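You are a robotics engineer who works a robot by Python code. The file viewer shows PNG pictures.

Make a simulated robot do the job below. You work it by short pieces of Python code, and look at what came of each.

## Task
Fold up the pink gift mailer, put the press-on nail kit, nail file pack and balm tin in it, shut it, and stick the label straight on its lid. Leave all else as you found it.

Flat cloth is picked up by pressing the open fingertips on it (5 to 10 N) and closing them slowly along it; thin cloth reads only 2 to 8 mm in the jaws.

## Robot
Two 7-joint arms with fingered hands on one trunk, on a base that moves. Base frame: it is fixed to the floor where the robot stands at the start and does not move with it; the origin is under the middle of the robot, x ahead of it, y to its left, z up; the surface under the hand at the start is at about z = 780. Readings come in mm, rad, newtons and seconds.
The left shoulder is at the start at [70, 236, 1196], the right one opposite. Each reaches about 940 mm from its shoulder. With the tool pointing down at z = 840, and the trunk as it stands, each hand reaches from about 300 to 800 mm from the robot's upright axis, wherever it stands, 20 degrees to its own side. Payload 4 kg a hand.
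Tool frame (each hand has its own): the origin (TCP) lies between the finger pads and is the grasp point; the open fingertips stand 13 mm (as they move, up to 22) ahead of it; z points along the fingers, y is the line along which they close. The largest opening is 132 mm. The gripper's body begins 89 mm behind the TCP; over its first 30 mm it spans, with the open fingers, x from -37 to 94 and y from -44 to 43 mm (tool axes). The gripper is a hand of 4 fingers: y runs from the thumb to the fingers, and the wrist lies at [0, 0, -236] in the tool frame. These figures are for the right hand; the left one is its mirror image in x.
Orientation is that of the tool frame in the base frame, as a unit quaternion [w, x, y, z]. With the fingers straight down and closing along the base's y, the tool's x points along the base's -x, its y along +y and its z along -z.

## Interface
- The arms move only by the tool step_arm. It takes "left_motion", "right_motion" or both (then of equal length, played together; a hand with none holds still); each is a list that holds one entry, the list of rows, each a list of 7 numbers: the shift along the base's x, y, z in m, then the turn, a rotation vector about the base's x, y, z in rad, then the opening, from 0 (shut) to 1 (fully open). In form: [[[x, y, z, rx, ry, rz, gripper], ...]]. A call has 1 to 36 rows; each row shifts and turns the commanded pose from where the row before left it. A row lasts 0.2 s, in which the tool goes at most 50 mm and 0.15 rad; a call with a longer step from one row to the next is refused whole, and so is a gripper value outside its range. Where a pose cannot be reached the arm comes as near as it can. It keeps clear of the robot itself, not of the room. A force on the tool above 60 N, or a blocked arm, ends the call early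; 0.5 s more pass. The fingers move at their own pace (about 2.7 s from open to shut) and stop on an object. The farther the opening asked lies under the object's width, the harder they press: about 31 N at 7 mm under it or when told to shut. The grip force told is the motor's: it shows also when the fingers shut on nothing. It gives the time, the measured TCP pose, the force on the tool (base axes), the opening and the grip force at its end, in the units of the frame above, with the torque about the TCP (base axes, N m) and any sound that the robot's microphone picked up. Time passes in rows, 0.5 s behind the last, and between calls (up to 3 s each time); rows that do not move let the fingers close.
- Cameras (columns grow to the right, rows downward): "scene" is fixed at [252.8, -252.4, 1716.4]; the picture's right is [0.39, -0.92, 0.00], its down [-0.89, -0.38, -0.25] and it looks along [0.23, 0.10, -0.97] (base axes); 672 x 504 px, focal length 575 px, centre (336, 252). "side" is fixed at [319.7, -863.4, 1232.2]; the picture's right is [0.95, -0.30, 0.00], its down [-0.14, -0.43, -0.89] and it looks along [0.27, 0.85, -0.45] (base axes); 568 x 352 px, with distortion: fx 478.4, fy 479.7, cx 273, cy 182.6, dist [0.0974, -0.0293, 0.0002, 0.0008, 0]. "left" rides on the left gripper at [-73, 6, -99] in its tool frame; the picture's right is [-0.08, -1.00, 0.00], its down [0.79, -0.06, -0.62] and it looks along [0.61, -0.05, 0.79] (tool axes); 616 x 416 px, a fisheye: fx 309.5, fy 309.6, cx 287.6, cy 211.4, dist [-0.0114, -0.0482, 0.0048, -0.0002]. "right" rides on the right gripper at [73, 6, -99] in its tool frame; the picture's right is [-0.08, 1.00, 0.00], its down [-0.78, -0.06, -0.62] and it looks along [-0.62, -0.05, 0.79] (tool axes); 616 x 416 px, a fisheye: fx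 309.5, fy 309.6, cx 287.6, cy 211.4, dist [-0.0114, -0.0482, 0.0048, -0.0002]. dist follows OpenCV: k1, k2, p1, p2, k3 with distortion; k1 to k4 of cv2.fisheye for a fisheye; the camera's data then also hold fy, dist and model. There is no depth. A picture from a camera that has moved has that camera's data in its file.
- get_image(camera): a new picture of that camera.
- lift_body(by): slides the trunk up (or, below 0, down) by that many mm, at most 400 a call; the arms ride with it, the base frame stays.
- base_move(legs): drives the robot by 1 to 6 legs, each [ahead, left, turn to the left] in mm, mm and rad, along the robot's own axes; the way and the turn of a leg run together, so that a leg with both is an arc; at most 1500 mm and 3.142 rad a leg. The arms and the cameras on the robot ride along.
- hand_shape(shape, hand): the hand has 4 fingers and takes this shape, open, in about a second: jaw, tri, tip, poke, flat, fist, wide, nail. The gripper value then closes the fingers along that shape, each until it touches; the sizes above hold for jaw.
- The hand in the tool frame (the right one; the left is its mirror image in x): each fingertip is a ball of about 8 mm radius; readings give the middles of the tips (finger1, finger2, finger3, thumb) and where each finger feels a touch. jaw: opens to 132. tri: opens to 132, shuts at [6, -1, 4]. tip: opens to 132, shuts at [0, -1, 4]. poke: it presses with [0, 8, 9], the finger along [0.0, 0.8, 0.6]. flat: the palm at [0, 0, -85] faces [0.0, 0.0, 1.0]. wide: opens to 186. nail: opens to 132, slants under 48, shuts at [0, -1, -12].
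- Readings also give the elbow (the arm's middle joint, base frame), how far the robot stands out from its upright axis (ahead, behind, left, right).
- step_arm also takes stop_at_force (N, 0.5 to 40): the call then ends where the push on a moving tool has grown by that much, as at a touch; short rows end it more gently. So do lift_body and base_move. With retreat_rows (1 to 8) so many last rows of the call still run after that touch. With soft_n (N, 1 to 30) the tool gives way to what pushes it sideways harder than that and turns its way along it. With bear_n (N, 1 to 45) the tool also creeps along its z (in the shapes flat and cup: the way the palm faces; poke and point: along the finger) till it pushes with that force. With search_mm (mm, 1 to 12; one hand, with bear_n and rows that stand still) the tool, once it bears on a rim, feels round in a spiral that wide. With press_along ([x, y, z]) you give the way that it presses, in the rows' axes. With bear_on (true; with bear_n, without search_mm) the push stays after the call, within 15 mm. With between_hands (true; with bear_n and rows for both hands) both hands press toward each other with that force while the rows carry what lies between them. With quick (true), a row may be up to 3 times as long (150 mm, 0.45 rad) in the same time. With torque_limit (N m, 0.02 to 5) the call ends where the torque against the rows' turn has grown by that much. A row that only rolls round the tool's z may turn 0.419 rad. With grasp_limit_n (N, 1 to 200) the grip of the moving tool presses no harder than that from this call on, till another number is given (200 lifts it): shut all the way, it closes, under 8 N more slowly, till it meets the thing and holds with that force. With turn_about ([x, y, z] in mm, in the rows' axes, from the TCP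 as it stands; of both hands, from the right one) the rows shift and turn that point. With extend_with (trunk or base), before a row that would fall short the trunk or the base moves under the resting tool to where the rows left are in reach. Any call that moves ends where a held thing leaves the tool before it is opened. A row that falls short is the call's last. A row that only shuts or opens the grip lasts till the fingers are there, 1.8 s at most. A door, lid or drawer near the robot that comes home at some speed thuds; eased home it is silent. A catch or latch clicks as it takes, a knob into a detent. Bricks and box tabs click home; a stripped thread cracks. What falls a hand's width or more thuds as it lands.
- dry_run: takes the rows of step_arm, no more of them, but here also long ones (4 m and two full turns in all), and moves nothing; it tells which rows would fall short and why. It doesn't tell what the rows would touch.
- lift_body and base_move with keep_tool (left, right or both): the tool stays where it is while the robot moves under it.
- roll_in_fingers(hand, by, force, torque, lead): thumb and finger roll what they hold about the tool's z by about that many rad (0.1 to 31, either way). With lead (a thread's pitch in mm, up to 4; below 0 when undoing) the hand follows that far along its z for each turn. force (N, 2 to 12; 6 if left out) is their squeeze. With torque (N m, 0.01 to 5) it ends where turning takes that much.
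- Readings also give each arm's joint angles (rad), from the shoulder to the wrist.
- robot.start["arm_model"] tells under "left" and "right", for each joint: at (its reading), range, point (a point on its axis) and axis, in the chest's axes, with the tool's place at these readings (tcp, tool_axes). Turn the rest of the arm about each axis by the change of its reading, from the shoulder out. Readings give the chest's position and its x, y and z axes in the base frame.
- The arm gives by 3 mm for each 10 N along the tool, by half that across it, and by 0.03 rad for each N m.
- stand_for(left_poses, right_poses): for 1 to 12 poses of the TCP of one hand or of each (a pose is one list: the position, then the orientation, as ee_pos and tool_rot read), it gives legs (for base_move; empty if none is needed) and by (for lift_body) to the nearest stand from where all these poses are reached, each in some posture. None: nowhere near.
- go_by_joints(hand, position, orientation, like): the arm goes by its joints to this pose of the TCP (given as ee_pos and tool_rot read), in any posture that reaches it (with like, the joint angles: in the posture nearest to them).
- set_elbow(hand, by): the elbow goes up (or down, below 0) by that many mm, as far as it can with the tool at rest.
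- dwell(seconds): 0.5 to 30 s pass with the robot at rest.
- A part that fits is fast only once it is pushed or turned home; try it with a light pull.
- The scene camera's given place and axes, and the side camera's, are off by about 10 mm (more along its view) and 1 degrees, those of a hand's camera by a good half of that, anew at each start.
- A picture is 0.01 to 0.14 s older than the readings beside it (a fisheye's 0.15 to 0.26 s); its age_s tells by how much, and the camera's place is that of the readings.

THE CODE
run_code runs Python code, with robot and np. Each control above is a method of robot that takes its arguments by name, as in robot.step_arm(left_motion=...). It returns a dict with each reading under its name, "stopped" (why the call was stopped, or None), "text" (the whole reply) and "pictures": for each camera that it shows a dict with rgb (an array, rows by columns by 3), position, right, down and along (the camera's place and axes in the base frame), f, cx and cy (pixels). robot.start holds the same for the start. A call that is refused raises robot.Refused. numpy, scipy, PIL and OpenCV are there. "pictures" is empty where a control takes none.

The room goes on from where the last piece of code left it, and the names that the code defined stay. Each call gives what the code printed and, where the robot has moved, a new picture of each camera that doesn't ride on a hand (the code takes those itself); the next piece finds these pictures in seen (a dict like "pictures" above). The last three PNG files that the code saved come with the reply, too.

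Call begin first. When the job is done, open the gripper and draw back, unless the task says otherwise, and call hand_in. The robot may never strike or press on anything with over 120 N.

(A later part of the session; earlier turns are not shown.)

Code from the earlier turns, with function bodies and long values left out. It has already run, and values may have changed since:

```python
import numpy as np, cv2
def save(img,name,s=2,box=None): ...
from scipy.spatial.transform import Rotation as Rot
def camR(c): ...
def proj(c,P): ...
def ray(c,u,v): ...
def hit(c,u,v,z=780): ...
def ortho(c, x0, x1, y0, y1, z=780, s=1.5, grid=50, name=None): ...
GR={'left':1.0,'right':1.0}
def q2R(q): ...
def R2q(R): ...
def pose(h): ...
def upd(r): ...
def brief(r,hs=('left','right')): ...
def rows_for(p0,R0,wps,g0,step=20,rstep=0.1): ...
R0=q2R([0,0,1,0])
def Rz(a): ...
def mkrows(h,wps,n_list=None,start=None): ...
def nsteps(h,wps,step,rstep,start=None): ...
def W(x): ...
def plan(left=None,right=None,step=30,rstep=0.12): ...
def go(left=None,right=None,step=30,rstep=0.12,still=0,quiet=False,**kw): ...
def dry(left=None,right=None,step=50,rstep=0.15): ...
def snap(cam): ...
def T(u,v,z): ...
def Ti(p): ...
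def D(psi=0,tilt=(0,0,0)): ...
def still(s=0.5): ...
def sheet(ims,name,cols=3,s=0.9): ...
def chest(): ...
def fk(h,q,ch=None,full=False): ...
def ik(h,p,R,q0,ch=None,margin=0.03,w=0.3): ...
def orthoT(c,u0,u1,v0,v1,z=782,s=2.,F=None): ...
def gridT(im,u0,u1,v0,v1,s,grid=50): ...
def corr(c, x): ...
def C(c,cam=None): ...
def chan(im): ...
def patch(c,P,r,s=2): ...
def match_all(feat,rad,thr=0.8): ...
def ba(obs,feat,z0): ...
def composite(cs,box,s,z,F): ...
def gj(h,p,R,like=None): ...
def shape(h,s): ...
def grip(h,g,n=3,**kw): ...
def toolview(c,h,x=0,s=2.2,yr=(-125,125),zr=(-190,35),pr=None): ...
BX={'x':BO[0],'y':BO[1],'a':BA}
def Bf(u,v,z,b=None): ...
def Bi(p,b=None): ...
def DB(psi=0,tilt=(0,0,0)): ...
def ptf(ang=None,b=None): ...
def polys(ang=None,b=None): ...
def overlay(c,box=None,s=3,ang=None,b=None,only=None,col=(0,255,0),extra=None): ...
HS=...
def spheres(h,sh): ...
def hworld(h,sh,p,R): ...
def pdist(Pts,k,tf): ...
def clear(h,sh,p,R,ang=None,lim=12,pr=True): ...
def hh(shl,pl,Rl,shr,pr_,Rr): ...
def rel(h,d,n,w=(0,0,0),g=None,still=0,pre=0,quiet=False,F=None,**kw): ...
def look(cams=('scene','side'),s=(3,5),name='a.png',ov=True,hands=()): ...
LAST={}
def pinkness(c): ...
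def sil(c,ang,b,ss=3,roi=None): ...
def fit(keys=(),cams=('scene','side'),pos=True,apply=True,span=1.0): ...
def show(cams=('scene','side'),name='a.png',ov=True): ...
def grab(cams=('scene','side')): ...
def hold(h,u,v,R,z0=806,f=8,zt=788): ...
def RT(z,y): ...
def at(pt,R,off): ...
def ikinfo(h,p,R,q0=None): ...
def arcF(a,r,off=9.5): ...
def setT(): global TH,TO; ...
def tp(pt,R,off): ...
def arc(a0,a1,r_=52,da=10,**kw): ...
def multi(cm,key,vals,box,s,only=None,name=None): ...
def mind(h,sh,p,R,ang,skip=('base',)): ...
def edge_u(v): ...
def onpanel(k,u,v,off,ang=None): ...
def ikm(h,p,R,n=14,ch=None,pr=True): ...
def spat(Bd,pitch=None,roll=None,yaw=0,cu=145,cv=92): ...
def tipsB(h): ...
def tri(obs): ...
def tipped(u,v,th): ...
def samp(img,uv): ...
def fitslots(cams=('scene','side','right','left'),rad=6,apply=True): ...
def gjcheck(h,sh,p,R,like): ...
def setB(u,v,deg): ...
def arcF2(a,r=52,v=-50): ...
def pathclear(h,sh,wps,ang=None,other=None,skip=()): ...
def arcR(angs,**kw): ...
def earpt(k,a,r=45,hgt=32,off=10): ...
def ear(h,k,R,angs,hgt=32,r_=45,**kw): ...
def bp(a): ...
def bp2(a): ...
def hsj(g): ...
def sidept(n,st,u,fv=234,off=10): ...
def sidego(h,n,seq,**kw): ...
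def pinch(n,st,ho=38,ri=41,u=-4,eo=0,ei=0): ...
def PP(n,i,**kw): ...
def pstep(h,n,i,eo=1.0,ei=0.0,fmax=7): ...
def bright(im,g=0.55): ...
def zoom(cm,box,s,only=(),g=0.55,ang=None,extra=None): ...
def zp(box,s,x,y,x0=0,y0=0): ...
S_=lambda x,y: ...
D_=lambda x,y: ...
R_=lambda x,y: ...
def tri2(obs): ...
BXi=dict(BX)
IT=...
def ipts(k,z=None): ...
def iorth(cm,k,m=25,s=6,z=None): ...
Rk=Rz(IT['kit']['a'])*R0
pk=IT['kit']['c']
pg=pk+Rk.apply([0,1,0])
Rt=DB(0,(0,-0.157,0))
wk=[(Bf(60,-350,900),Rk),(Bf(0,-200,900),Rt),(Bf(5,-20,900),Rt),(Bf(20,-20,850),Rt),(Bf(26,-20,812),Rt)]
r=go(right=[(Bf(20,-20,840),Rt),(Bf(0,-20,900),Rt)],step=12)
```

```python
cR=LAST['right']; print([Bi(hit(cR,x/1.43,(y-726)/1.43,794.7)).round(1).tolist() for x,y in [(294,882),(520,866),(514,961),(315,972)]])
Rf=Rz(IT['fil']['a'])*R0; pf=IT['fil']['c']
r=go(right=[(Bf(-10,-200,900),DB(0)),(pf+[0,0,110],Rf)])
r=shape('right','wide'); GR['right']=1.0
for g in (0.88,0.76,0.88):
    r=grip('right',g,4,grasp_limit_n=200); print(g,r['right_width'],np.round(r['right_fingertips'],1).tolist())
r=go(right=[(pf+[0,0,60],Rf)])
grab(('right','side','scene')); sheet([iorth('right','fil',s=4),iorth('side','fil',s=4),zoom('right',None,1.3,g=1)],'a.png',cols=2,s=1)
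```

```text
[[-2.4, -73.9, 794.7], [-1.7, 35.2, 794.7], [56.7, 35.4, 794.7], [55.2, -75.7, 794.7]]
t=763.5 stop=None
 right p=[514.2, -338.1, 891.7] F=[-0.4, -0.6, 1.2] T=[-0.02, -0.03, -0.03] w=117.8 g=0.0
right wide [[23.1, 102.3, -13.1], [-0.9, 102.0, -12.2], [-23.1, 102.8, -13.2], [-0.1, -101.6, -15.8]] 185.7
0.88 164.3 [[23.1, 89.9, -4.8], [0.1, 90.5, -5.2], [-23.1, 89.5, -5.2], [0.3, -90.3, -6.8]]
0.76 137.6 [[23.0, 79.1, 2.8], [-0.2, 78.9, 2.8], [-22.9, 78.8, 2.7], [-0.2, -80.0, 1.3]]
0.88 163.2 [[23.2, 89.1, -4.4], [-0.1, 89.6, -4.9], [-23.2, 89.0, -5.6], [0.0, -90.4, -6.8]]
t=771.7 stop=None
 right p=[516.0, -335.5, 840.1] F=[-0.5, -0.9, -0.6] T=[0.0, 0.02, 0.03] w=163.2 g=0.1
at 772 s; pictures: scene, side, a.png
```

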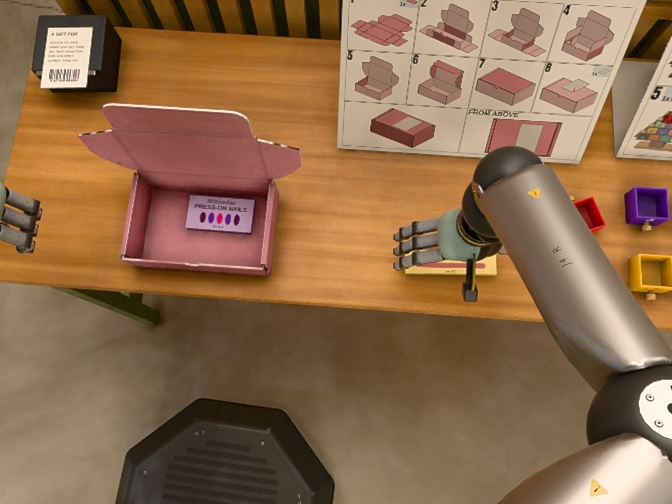

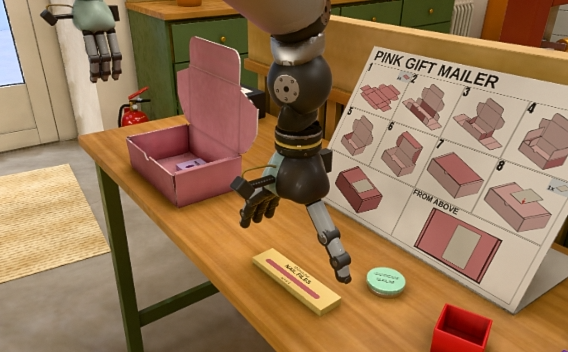

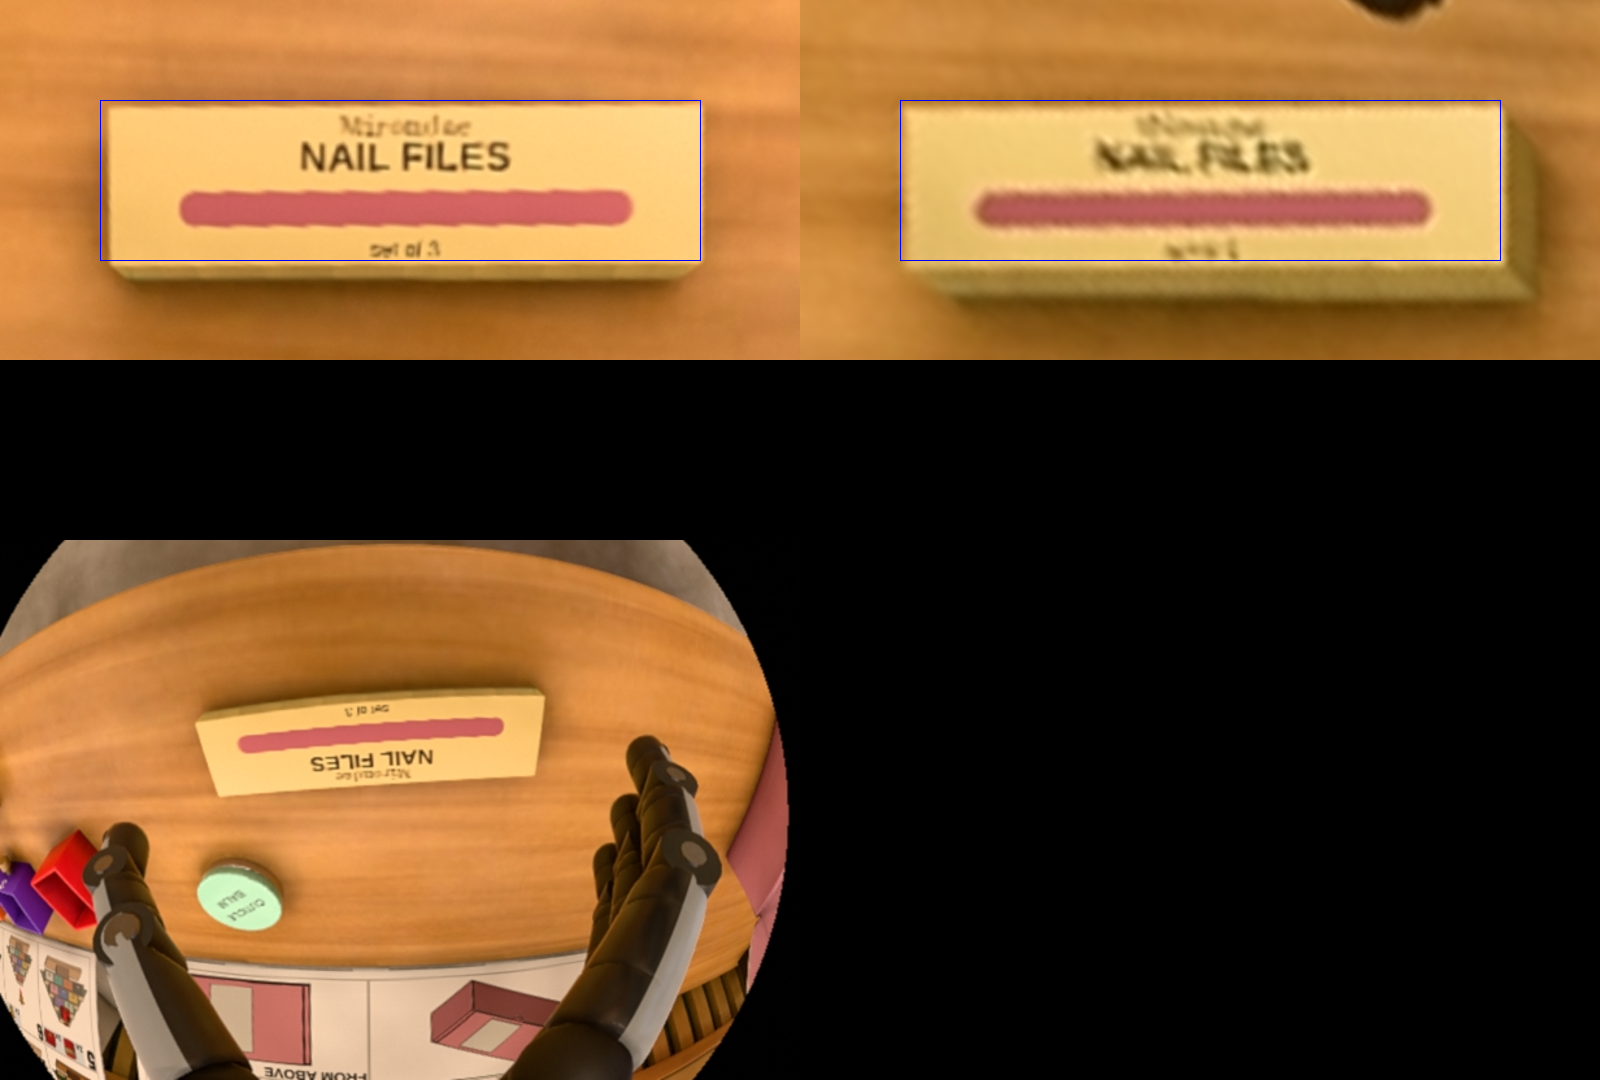

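```python
IT['fil']['c']=pf=pf+Rz(IT['fil']['a']).apply([-1,-1.0,0]); IT['fil']['L']=149
Rf2=Rz(IT['fil']['a'])*Rot.from_rotvec([0.01,0,0])*R0
r=go(right=[(pf+[0,0,16],Rf2,0.845)],step=10,still=2); print(np.round(r['right_fingertips'],1).tolist(),tipsB('right'))
r=rel('right',(0,0,-14),12,stop_at_force=2.5); print(tipsB('right'))
zt=np.mean(np.array(r['right_fingertips'])[:3,2]); up=max(0.5,1.5-zt); print('raise',up)
r=rel('right',(0,0,up),2,quiet=True)
r=grip('right',0.70,5,grasp_limit_n=9); brief(r,('right',)); print(tipsB('right'))
r=rel('right',(0,0,15),5,still=3)
grab(('right','side')); sheet([zoom('right',None,1.4,g=1),zoom('side',(220,180,410,350),4,g=1)],'a.png',cols=2,s=1)
```

```text
t=773.2 stop=None
 right p=[513.2, -339.6, 796.1] F=[-0.2, -1.2, -0.3] T=[0.0, 0.02, -0.02] w=157.7 g=0.1
  | left_mean force: [0.29, -0.13, -0.29]
  | right_mean force: [0.18, -0.05, -0.27]
[[23.5, 86.3, -1.8], [-0.3, 86.4, -2.0], [-22.9, 87.4, -2.9], [0.1, -87.8, -3.5]] [[ -53.1 -325.   798.5]
 [ -29.4 -323.7  798.7]
 [  -6.9 -321.5  799.7]
 [ -20.5 -497.7  798.9]]
t=776.2 stop=stopped in row 12 (right hand): the force on the tool changed by as much as was asked; the commanded pose now lies on the row's line, as far along as the tool got
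 right p=[513.1, -340.9, 784.4] F=[-0.5, 0.7, 2.6] T=[-0.11, -0.05, 0.01] w=156.2 g=0.1
  | right_touch: [-, -, -, [-0.1, -89.0, 4.2]]
  | stopped in row 12 (right hand): the force on the tool changed by as much as was asked; the commanded pose now lies on the row's line, as far along as the tool got
   B: [ -25.6 -411.2  784.4]
[[ -53.6 -326.2  786.6]
 [ -29.9 -323.6  787.1]
 [  -7.4 -322.7  787.9]
 [ -20.8 -500.4  787.9]]
raise 3.8000000000000003
t=778.3 stop=None
 right p=[512.2, -339.8, 788.6] F=[-0.1, 0.4, 3.4] T=[0.04, 0.02, 0.04] w=147.4 g=9.0
  | left_mean force: [0.07, 0.08, 0.06]
  | right_mean force: [0.04, -0.04, 1.84]
  | right_touch: [[19.0, 76.0, 0.1], [0.7, 73.6, -1.9], [-21.7, 74.4, -1.6], [-0.1, -76.3, -2.8]]
[[ -52.6 -331.6  787.1]
 [ -31.1 -330.1  787.8]
 [  -7.7 -326.6  788.3]
 [ -21.9 -493.1  788.1]]
t=780.1 stop=None
 right p=[512.2, -341.1, 803.6] F=[-0.1, -0.6, 0.5] T=[0.01, -0.01, -0.02] w=145.5 g=9.3
  | left_mean force: [0.21, -0.05, 0.29]
  | right_mean force: [-0.12, 0.27, -0.3]
  | right_touch: [[17.6, 74.5, -1.3], [0.1, 75.7, -2.0], [-21.5, 74.8, -2.0], [0.2, -74.1, -2.6]]
   B: [ -26.5 -411.1  803.6]
at 780 s; pictures: scene, side, a.png
```

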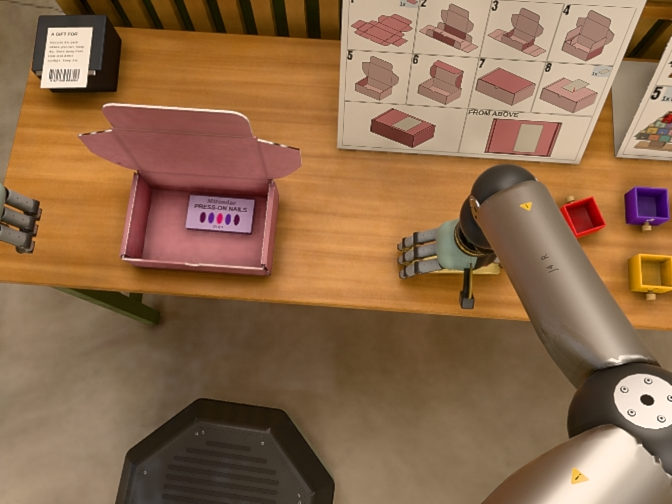

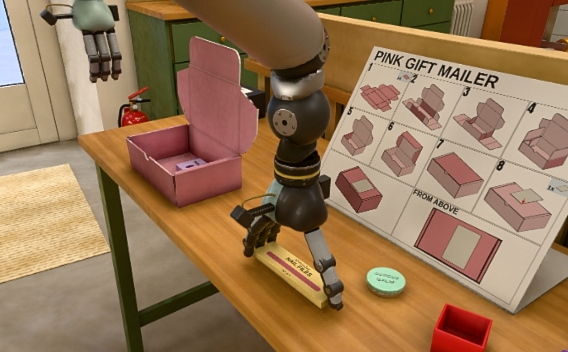

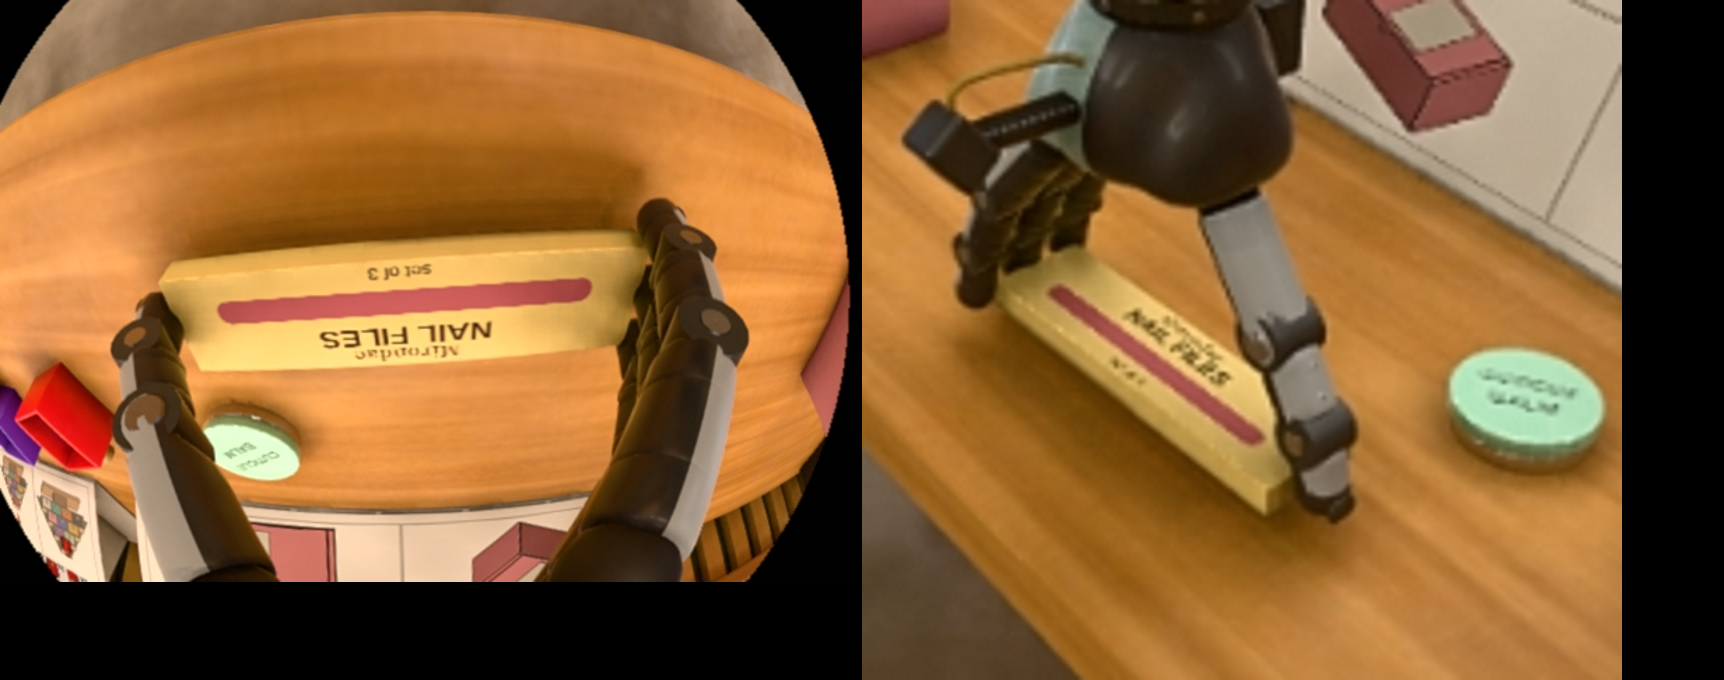

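```python
im0=zoom('right',(90,130,490,290),4,g=1)
r=still(4); brief(r,('right',))
r=rel('right',(0,15,0),2,quiet=True); r=rel('right',(0,0,8),1,still=2)
grab(('right',)); sheet([im0,zoom('right',(90,130,490,290),4,g=1)],'a.png',cols=1,s=1)
```

```text
t=784.1 stop=None
 right p=[512.2, -341.1, 803.5] F=[0.4, 0.0, -0.1] T=[-0.01, 0.02, -0.01] w=145.0 g=9.5
  | left_mean force: [0.16, -0.03, 0.01]
  | right_mean force: [0.0, 0.14, -0.39]
  | right_touch: [[17.5, 74.8, -2.1], [-0.5, 74.5, -1.6], [-22.1, 74.9, -2.4], [0.5, -73.6, -3.6]]
t=785.5 stop=None
 right p=[507.2, -325.2, 810.1] F=[-0.2, 0.6, 0.5] T=[-0.01, -0.01, 0.01] w=145.1 g=9.1
  | left_mean force: [0.13, 0.26, 0.0]
  | right_mean force: [-0.26, 0.41, -0.03]
  | right_touch: [[17.7, 75.1, -1.7], [0.1, 74.7, -2.2], [-22.5, 74.1, -2.6], [0.0, -74.4, -3.0]]
   B: [ -26.2 -394.4  810.1]
at 786 s; pictures: scene, side, a.png
```

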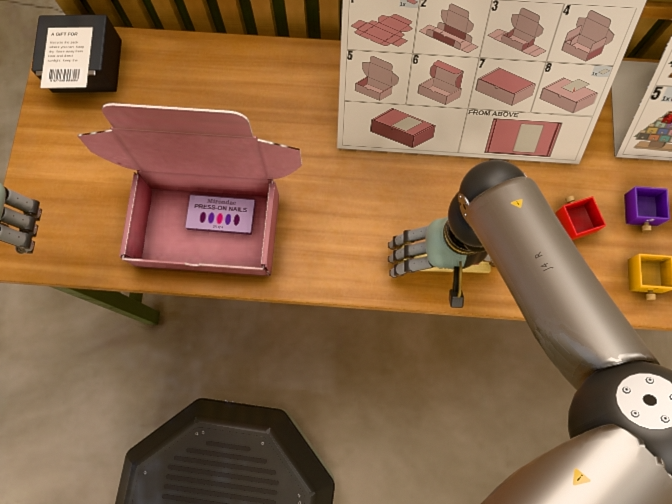

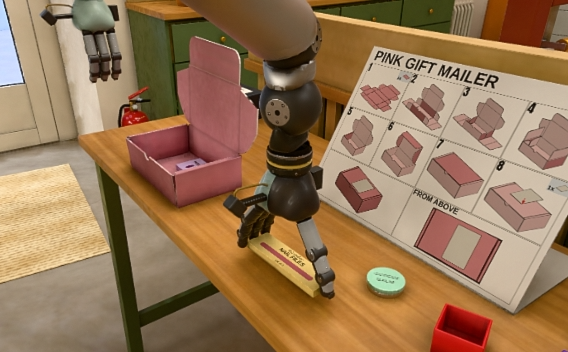

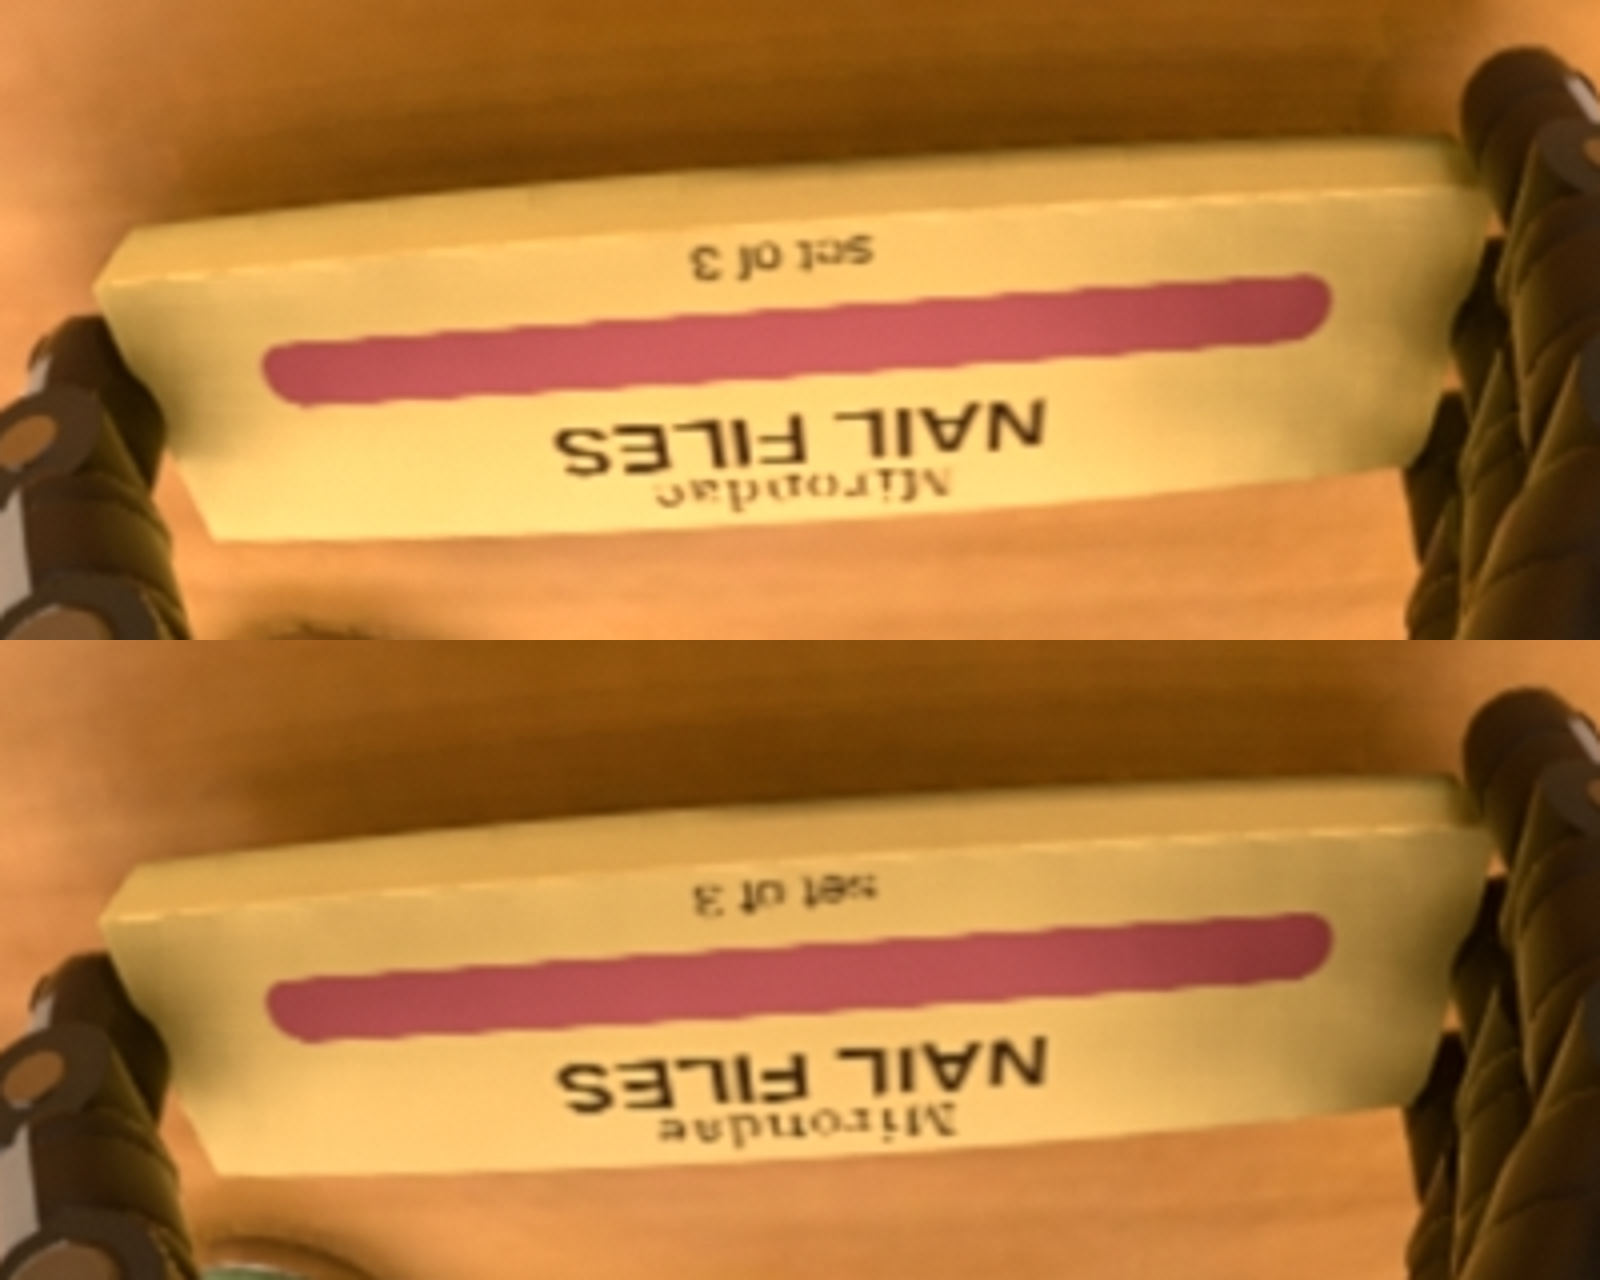

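```python
Rf3=DB(0,(0.01,0,0))
wf=[(Bf(-28,-250,815),Rf3),(Bf(-28,-235,872),Rf3),(Bf(-29,0,872),Rf3),(Bf(-29,0,802),Rf3)]
HS['w82']=np.array(HS['wide'],float)*0.35+np.array(HS['jaw1'],float)*0.65
pathclear('right','w82',wf)
r=go(right=wf[:3],step=22)
if not r['stopped']: r=go(right=wf[3:],step=8,stop_at_force=3)
if not r['stopped']: r=rel('right',(0,0,-13),10,stop_at_force=2)
grab(('right',)); save(zoom('right',None,2,g=0.7),'a.png',1)
```

```text
[((23.6, 'tbl', 'f1.3'), None), ((28.8, 'tbl', 'f1.3'), None), ((15.7, 'OR', 'th.3'), None), ((9.2, 'F', 'f1.3'), None)]
t=790.9 stop=None
 right p=[381.4, 46.9, 876.0] F=[0.8, -0.8, -0.6] T=[0.0, 0.0, 0.0] w=145.7 g=9.4
  | right_touch: [[16.2, 75.5, -0.9], [-0.7, 75.0, -1.9], [-23.0, 74.1, -3.1], [0.2, -73.5, -2.7]]
t=794.4 stop=None
 right p=[379.0, 47.9, 799.0] F=[0.0, 0.3, -0.5] T=[0.01, -0.02, 0.02] w=145.7 g=9.2
  | right_touch: [[16.8, 74.9, -0.8], [0.1, 75.1, -1.3], [-23.5, 74.7, -2.6], [-0.3, -74.1, -2.9]]
t=796.4 stop=stopped in row 8 (right hand): the force on the tool changed by as much as was asked; the commanded pose now lies on the row's line, as far along as the tool got
 right p=[379.4, 48.2, 792.5] F=[0.0, 0.8, 0.9] T=[-0.14, -0.03, 0.01] w=146.8 g=8.6
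  | right_touch: [[17.3, 75.5, 0.4], [0.1, 75.0, -1.9], [-23.4, 74.4, -1.8], [0.4, -74.8, -2.4]]
  | stopped in row 8 (right hand): the force on the tool changed by as much as was asked; the commanded pose now lies on the row's line, as far along as the tool got
   B: [-2.970e+01  2.000e-01  7.925e+02]
at 796 s; pictures: scene, side, a.png
```

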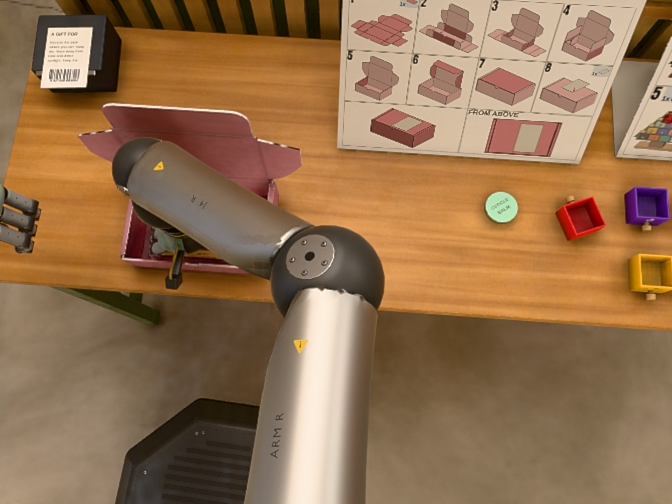

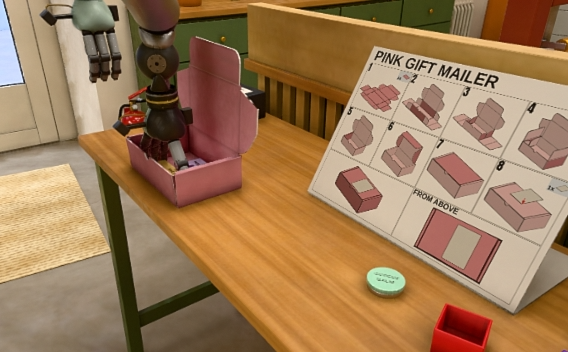

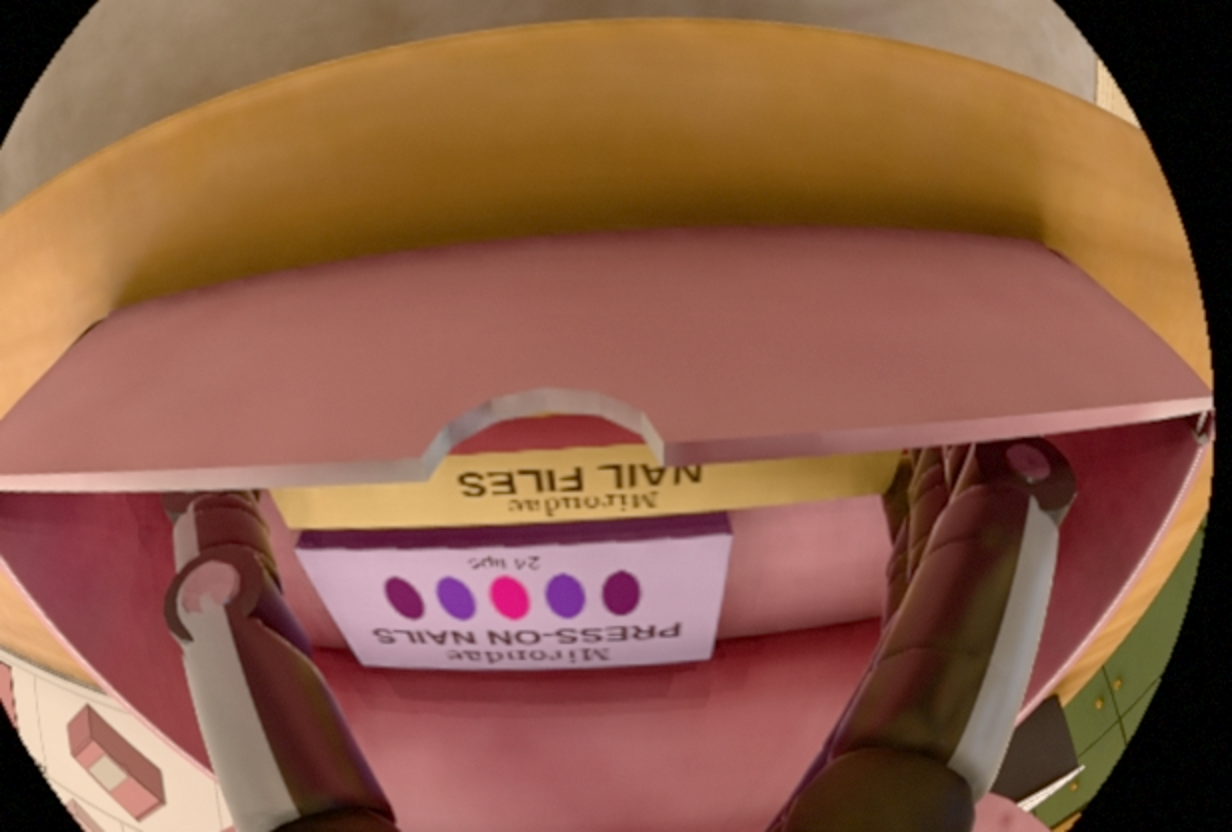

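```python
r=grip('right',0.85,4); brief(r,('right',))
r=go(right=[(Bf(-27,0,830),Rf3),(Bf(-25,0,895),Rf3)],step=12)
grab(('right',)); a1=overlay(LAST['right'],None,1.4)
pt=IT['tin']['c']; Rn=DB(0)
r=go(right=[(Bf(-20,-300,900),Rn)])
r=shape('right','jaw'); GR['right']=1.0
r=go(right=[(pt+[0,0,110],Rn,0.6),(pt+[0,0,65],Rn,0.55)])
grab(('right','side','scene')); sheet([a1,zoom('right',None,1.4,g=1),iorth('right','tin',s=5),iorth('side','tin',s=5)],'a.png',cols=2,s=1)
```

```text
t=798.2 stop=None
 right p=[379.4, 48.2, 792.2] F=[-0.7, -0.1, -0.1] T=[-0.01, -0.02, -0.02] w=159.5 g=0.1
  | left_mean force: [0.09, 0.11, -0.02]
  | right_mean force: [-0.05, 0.13, -0.09]
t=800.7 stop=None
 right p=[383.5, 49.5, 895.2] F=[-0.2, 0.1, 0.0] T=[-0.01, 0.02, 0.01] w=159.5 g=0.0
t=804.0 stop=None
 right p=[485.3, -233.9, 899.7] F=[-0.1, 0.2, -0.7] T=[0.01, 0.0, 0.01] w=159.5 g=0.0
right jaw [[21.9, 73.5, 5.6], [0.0, 73.8, 6.1], [-22.7, 74.4, 4.4], [0.2, -75.5, 3.0]] 131.7
t=808.6 stop=None
 right p=[637.2, -384.9, 842.7] F=[-0.4, -0.3, 0.0] T=[0.02, -0.03, 0.0] w=71.8 g=0.0
at 809 s; pictures: scene, side, a.png
```

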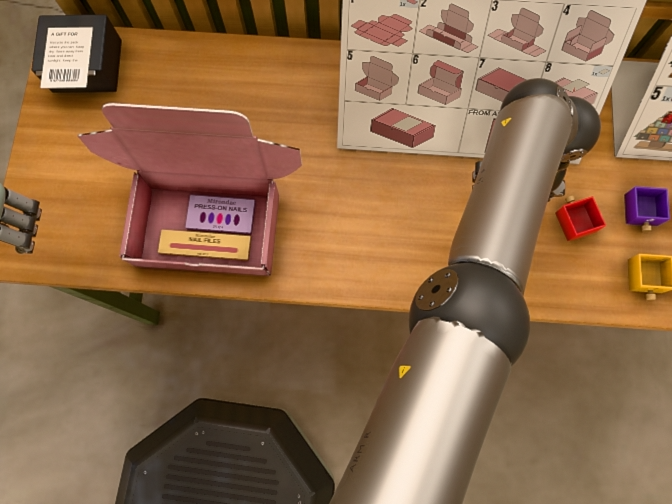

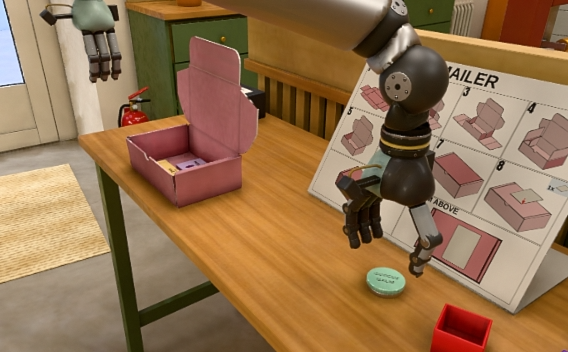

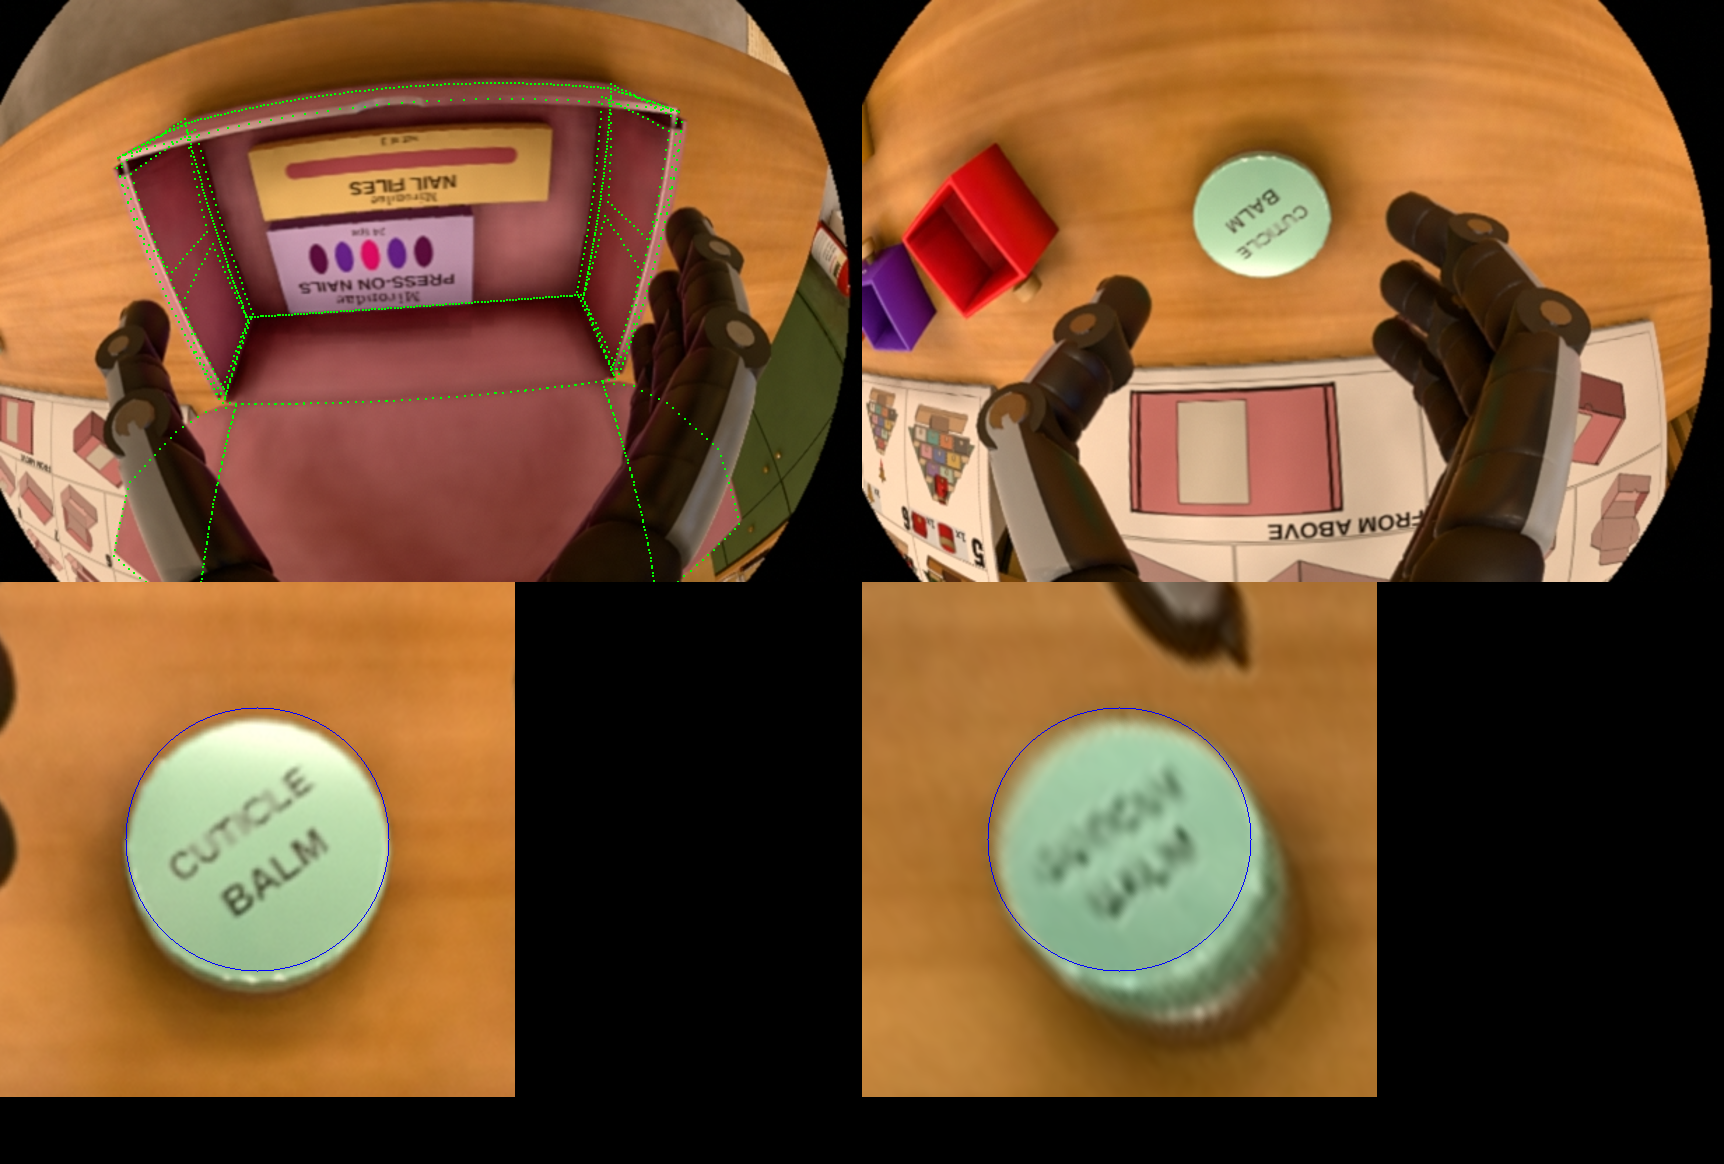

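```python
IT['tin'].update(L=52,W=52,H=14); pt=IT['tin']['c']=IT['tin']['c']+Rz(BX['a']).apply([-1.3,0,0])
pg=pt+Rn.apply([0,1,0])
r=go(right=[(pg+[0,0,24],Rn,0.52)],step=12,still=1); print(tipsB('right'),Bi(pt))
r=rel('right',(0,0,-14),12,stop_at_force=3); print(tipsB('right'))
r=rel('right',(0,0,1.0),1,quiet=True)
r=grip('right',0.28,5,grasp_limit_n=12); brief(r,('right',))
r=rel('right',(0,0,25),5,still=3)
grab(('right','side')); sheet([zoom('right',None,1.4,g=1),zoom('side',(300,180,490,350),4,g=1)],'a.png',cols=2,s=1)
```

```text
t=810.3 stop=None
 right p=[632.0, -381.4, 804.4] F=[0.9, -0.8, -0.4] T=[-0.03, -0.02, 0.02] w=69.6 g=0.0
[[  51.6 -444.   800.1]
 [  74.7 -444.3  799.8]
 [  97.7 -444.1  799.5]
 [  74.3 -531.1  799.8]] [  76.00291557 -491.34787458  780.        ]
t=813.5 stop=None
 right p=[630.6, -379.7, 793.9] F=[0.5, -0.5, 2.2] T=[0.04, 0.05, 0.0] w=69.6 g=0.0
  | right_touch: [[26.1, 42.5, 13.7], -, -, [6.3, -48.6, 14.5]]
   B: [  73.7 -485.1  793.9]
[[  50.8 -443.1  789.2]
 [  73.8 -442.2  789.4]
 [  96.8 -442.   789.3]
 [  73.7 -529.   789.2]]
t=816.3 stop=None
 right p=[628.8, -379.5, 794.7] F=[-0.2, 0.0, 0.8] T=[0.01, 0.0, -0.02] w=43.4 g=11.8
  | left_mean force: [0.18, -0.04, 0.01]
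  | right_mean force: [-0.14, -0.13, 0.05]
  | right_touch: [-, [-1.3, 28.9, 5.8], [-19.7, 23.9, 4.9], [-0.8, -24.2, 2.9]]
t=818.0 stop=None
 right p=[629.5, -381.8, 821.1] F=[0.3, 0.1, -0.3] T=[0.01, -0.01, 0.01] w=43.4 g=11.9
  | left_mean force: [-0.22, 0.19, 0.08]
  | right_mean force: [0.09, 0.1, -0.61]
  | right_touch: [-, [-1.5, 27.4, 6.4], [-20.4, 23.8, 5.1], [-0.7, -23.6, 3.9]]
   B: [  72.  -486.7  821.1]
at 818 s; pictures: scene, side, a.png
```

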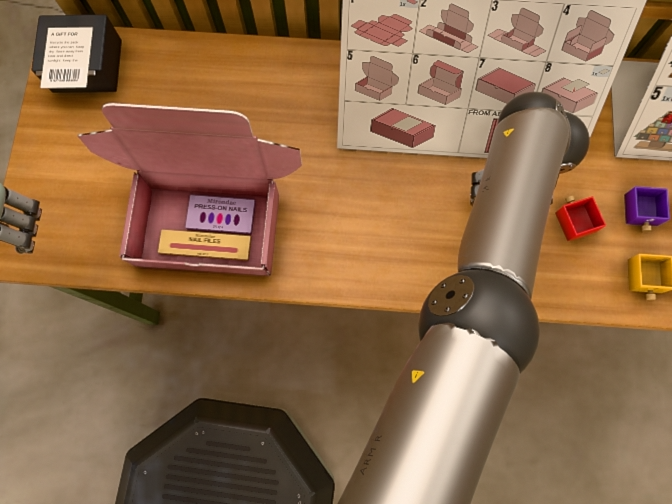

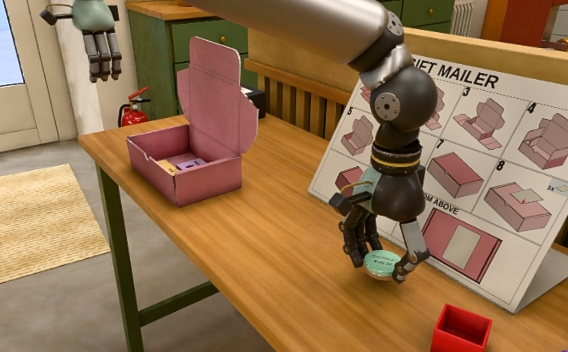

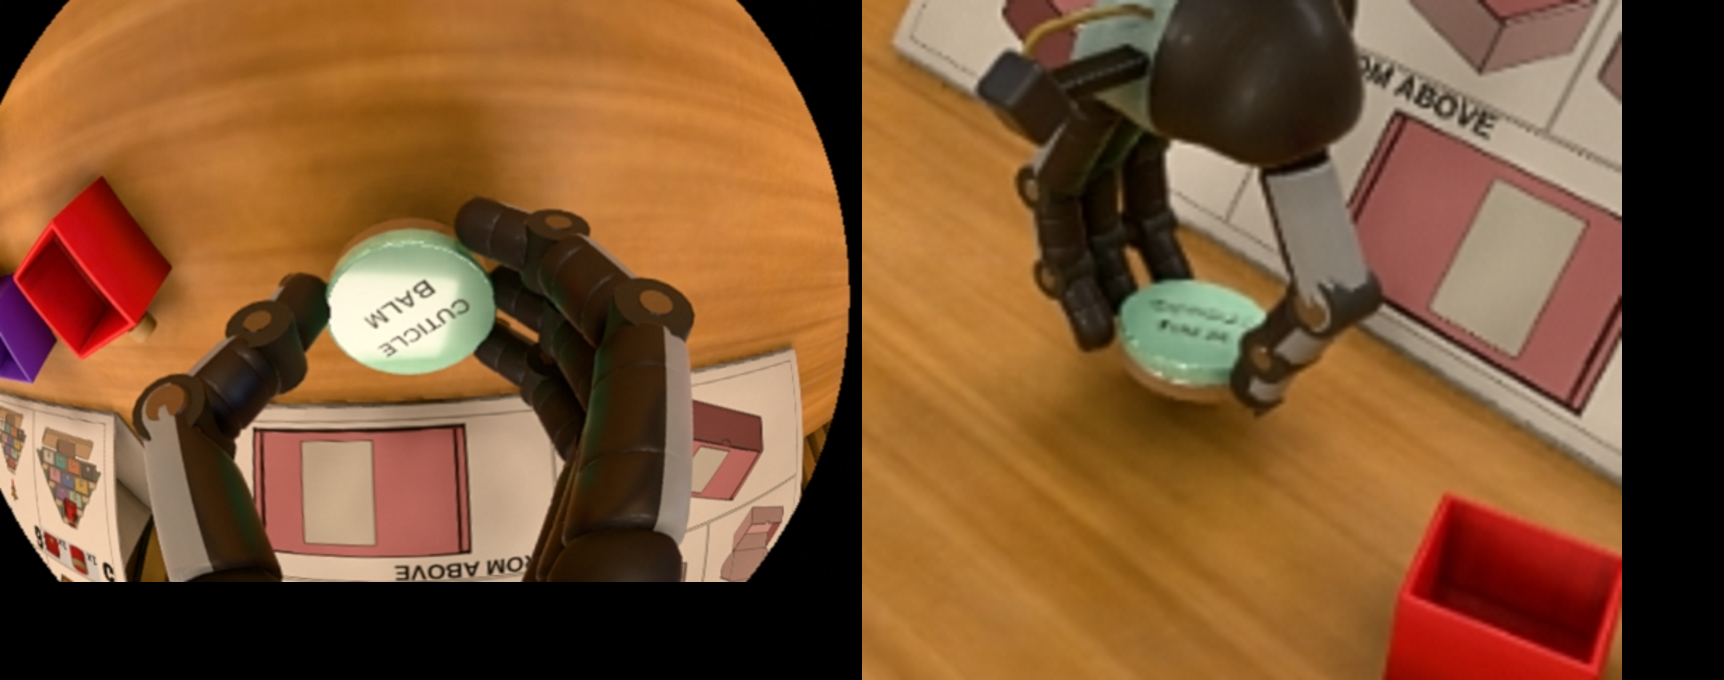

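```python
cBoard=dict(LAST['right'])
def bortho(c,lean,v0=-400,v1=-640,s=6,u0=168):
    t=np.arange(110,-5,-1/s); v=np.arange(v0,v1,-1/s); Tt,V=np.meshgrid(t,v,indexing='ij')
    U=u0+Tt*np.sin(lean)+(-V-208)*0.012; Z=782+Tt*np.cos(lean)
    P=np.array([BXi['x'],BXi['y'],0])+Rz(BXi['a']).apply(np.c_[U.ravel(),V.ravel(),Z.ravel()])
    uv=proj(c,P).reshape(*U.shape,2).astype(np.float32); return cv2.remap(c['rgb'],uv[...,0],uv[...,1],cv2.INTER_CUBIC)
sheet([bortho(cBoard,np.radians(30)),bortho(LAST['side'],np.radians(30))],'b.png',cols=1,s=1)
wt=[(Bf(60,-470,880),Rn),(Bf(0,-220,900),Rt),(Bf(5,10,900),Rt),(Bf(20,10,850),Rt),(Bf(24,10,825),Rt)]
pathclear('right',hsj(0.45),wt)
r=go(right=wt[:3],step=22,rstep=0.06)
if not r['stopped']: r=go(right=wt[3:],step=10,stop_at_force=4)
grab(('right',)); save(overlay(LAST['right'],None,1.6),'a.png',1)
```

```text
[((28.1, 'tbl', 'f1.3'), None), ((46.5, 'WR', 'f3.2'), None), ((30.7, 'tuck', 'pod'), None), ((12.1, 'lid', 'pod'), None), ((6.2, 'lid', 'pod'), None)]
t=824.4 stop=None
 right p=[409.7, 71.1, 899.9] F=[0.2, 1.2, 0.2] T=[-0.03, 0.03, -0.02] w=43.3 g=12.1
  | right_touch: [-, [-0.7, 28.1, 6.5], [-20.4, 24.2, 5.2], [-0.6, -24.5, 3.6]]
t=828.0 stop=None
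 right p=[426.5, 74.1, 824.5] F=[0.8, 0.1, -0.6] T=[-0.06, 0.0, 0.0] w=43.1 g=12.0
  | right_touch: [-, [-1.7, 27.3, 5.4], [-20.1, 23.6, 7.0], [-0.7, -24.2, 4.1]]
at 828 s; pictures: scene, side, b.png, a.png
```

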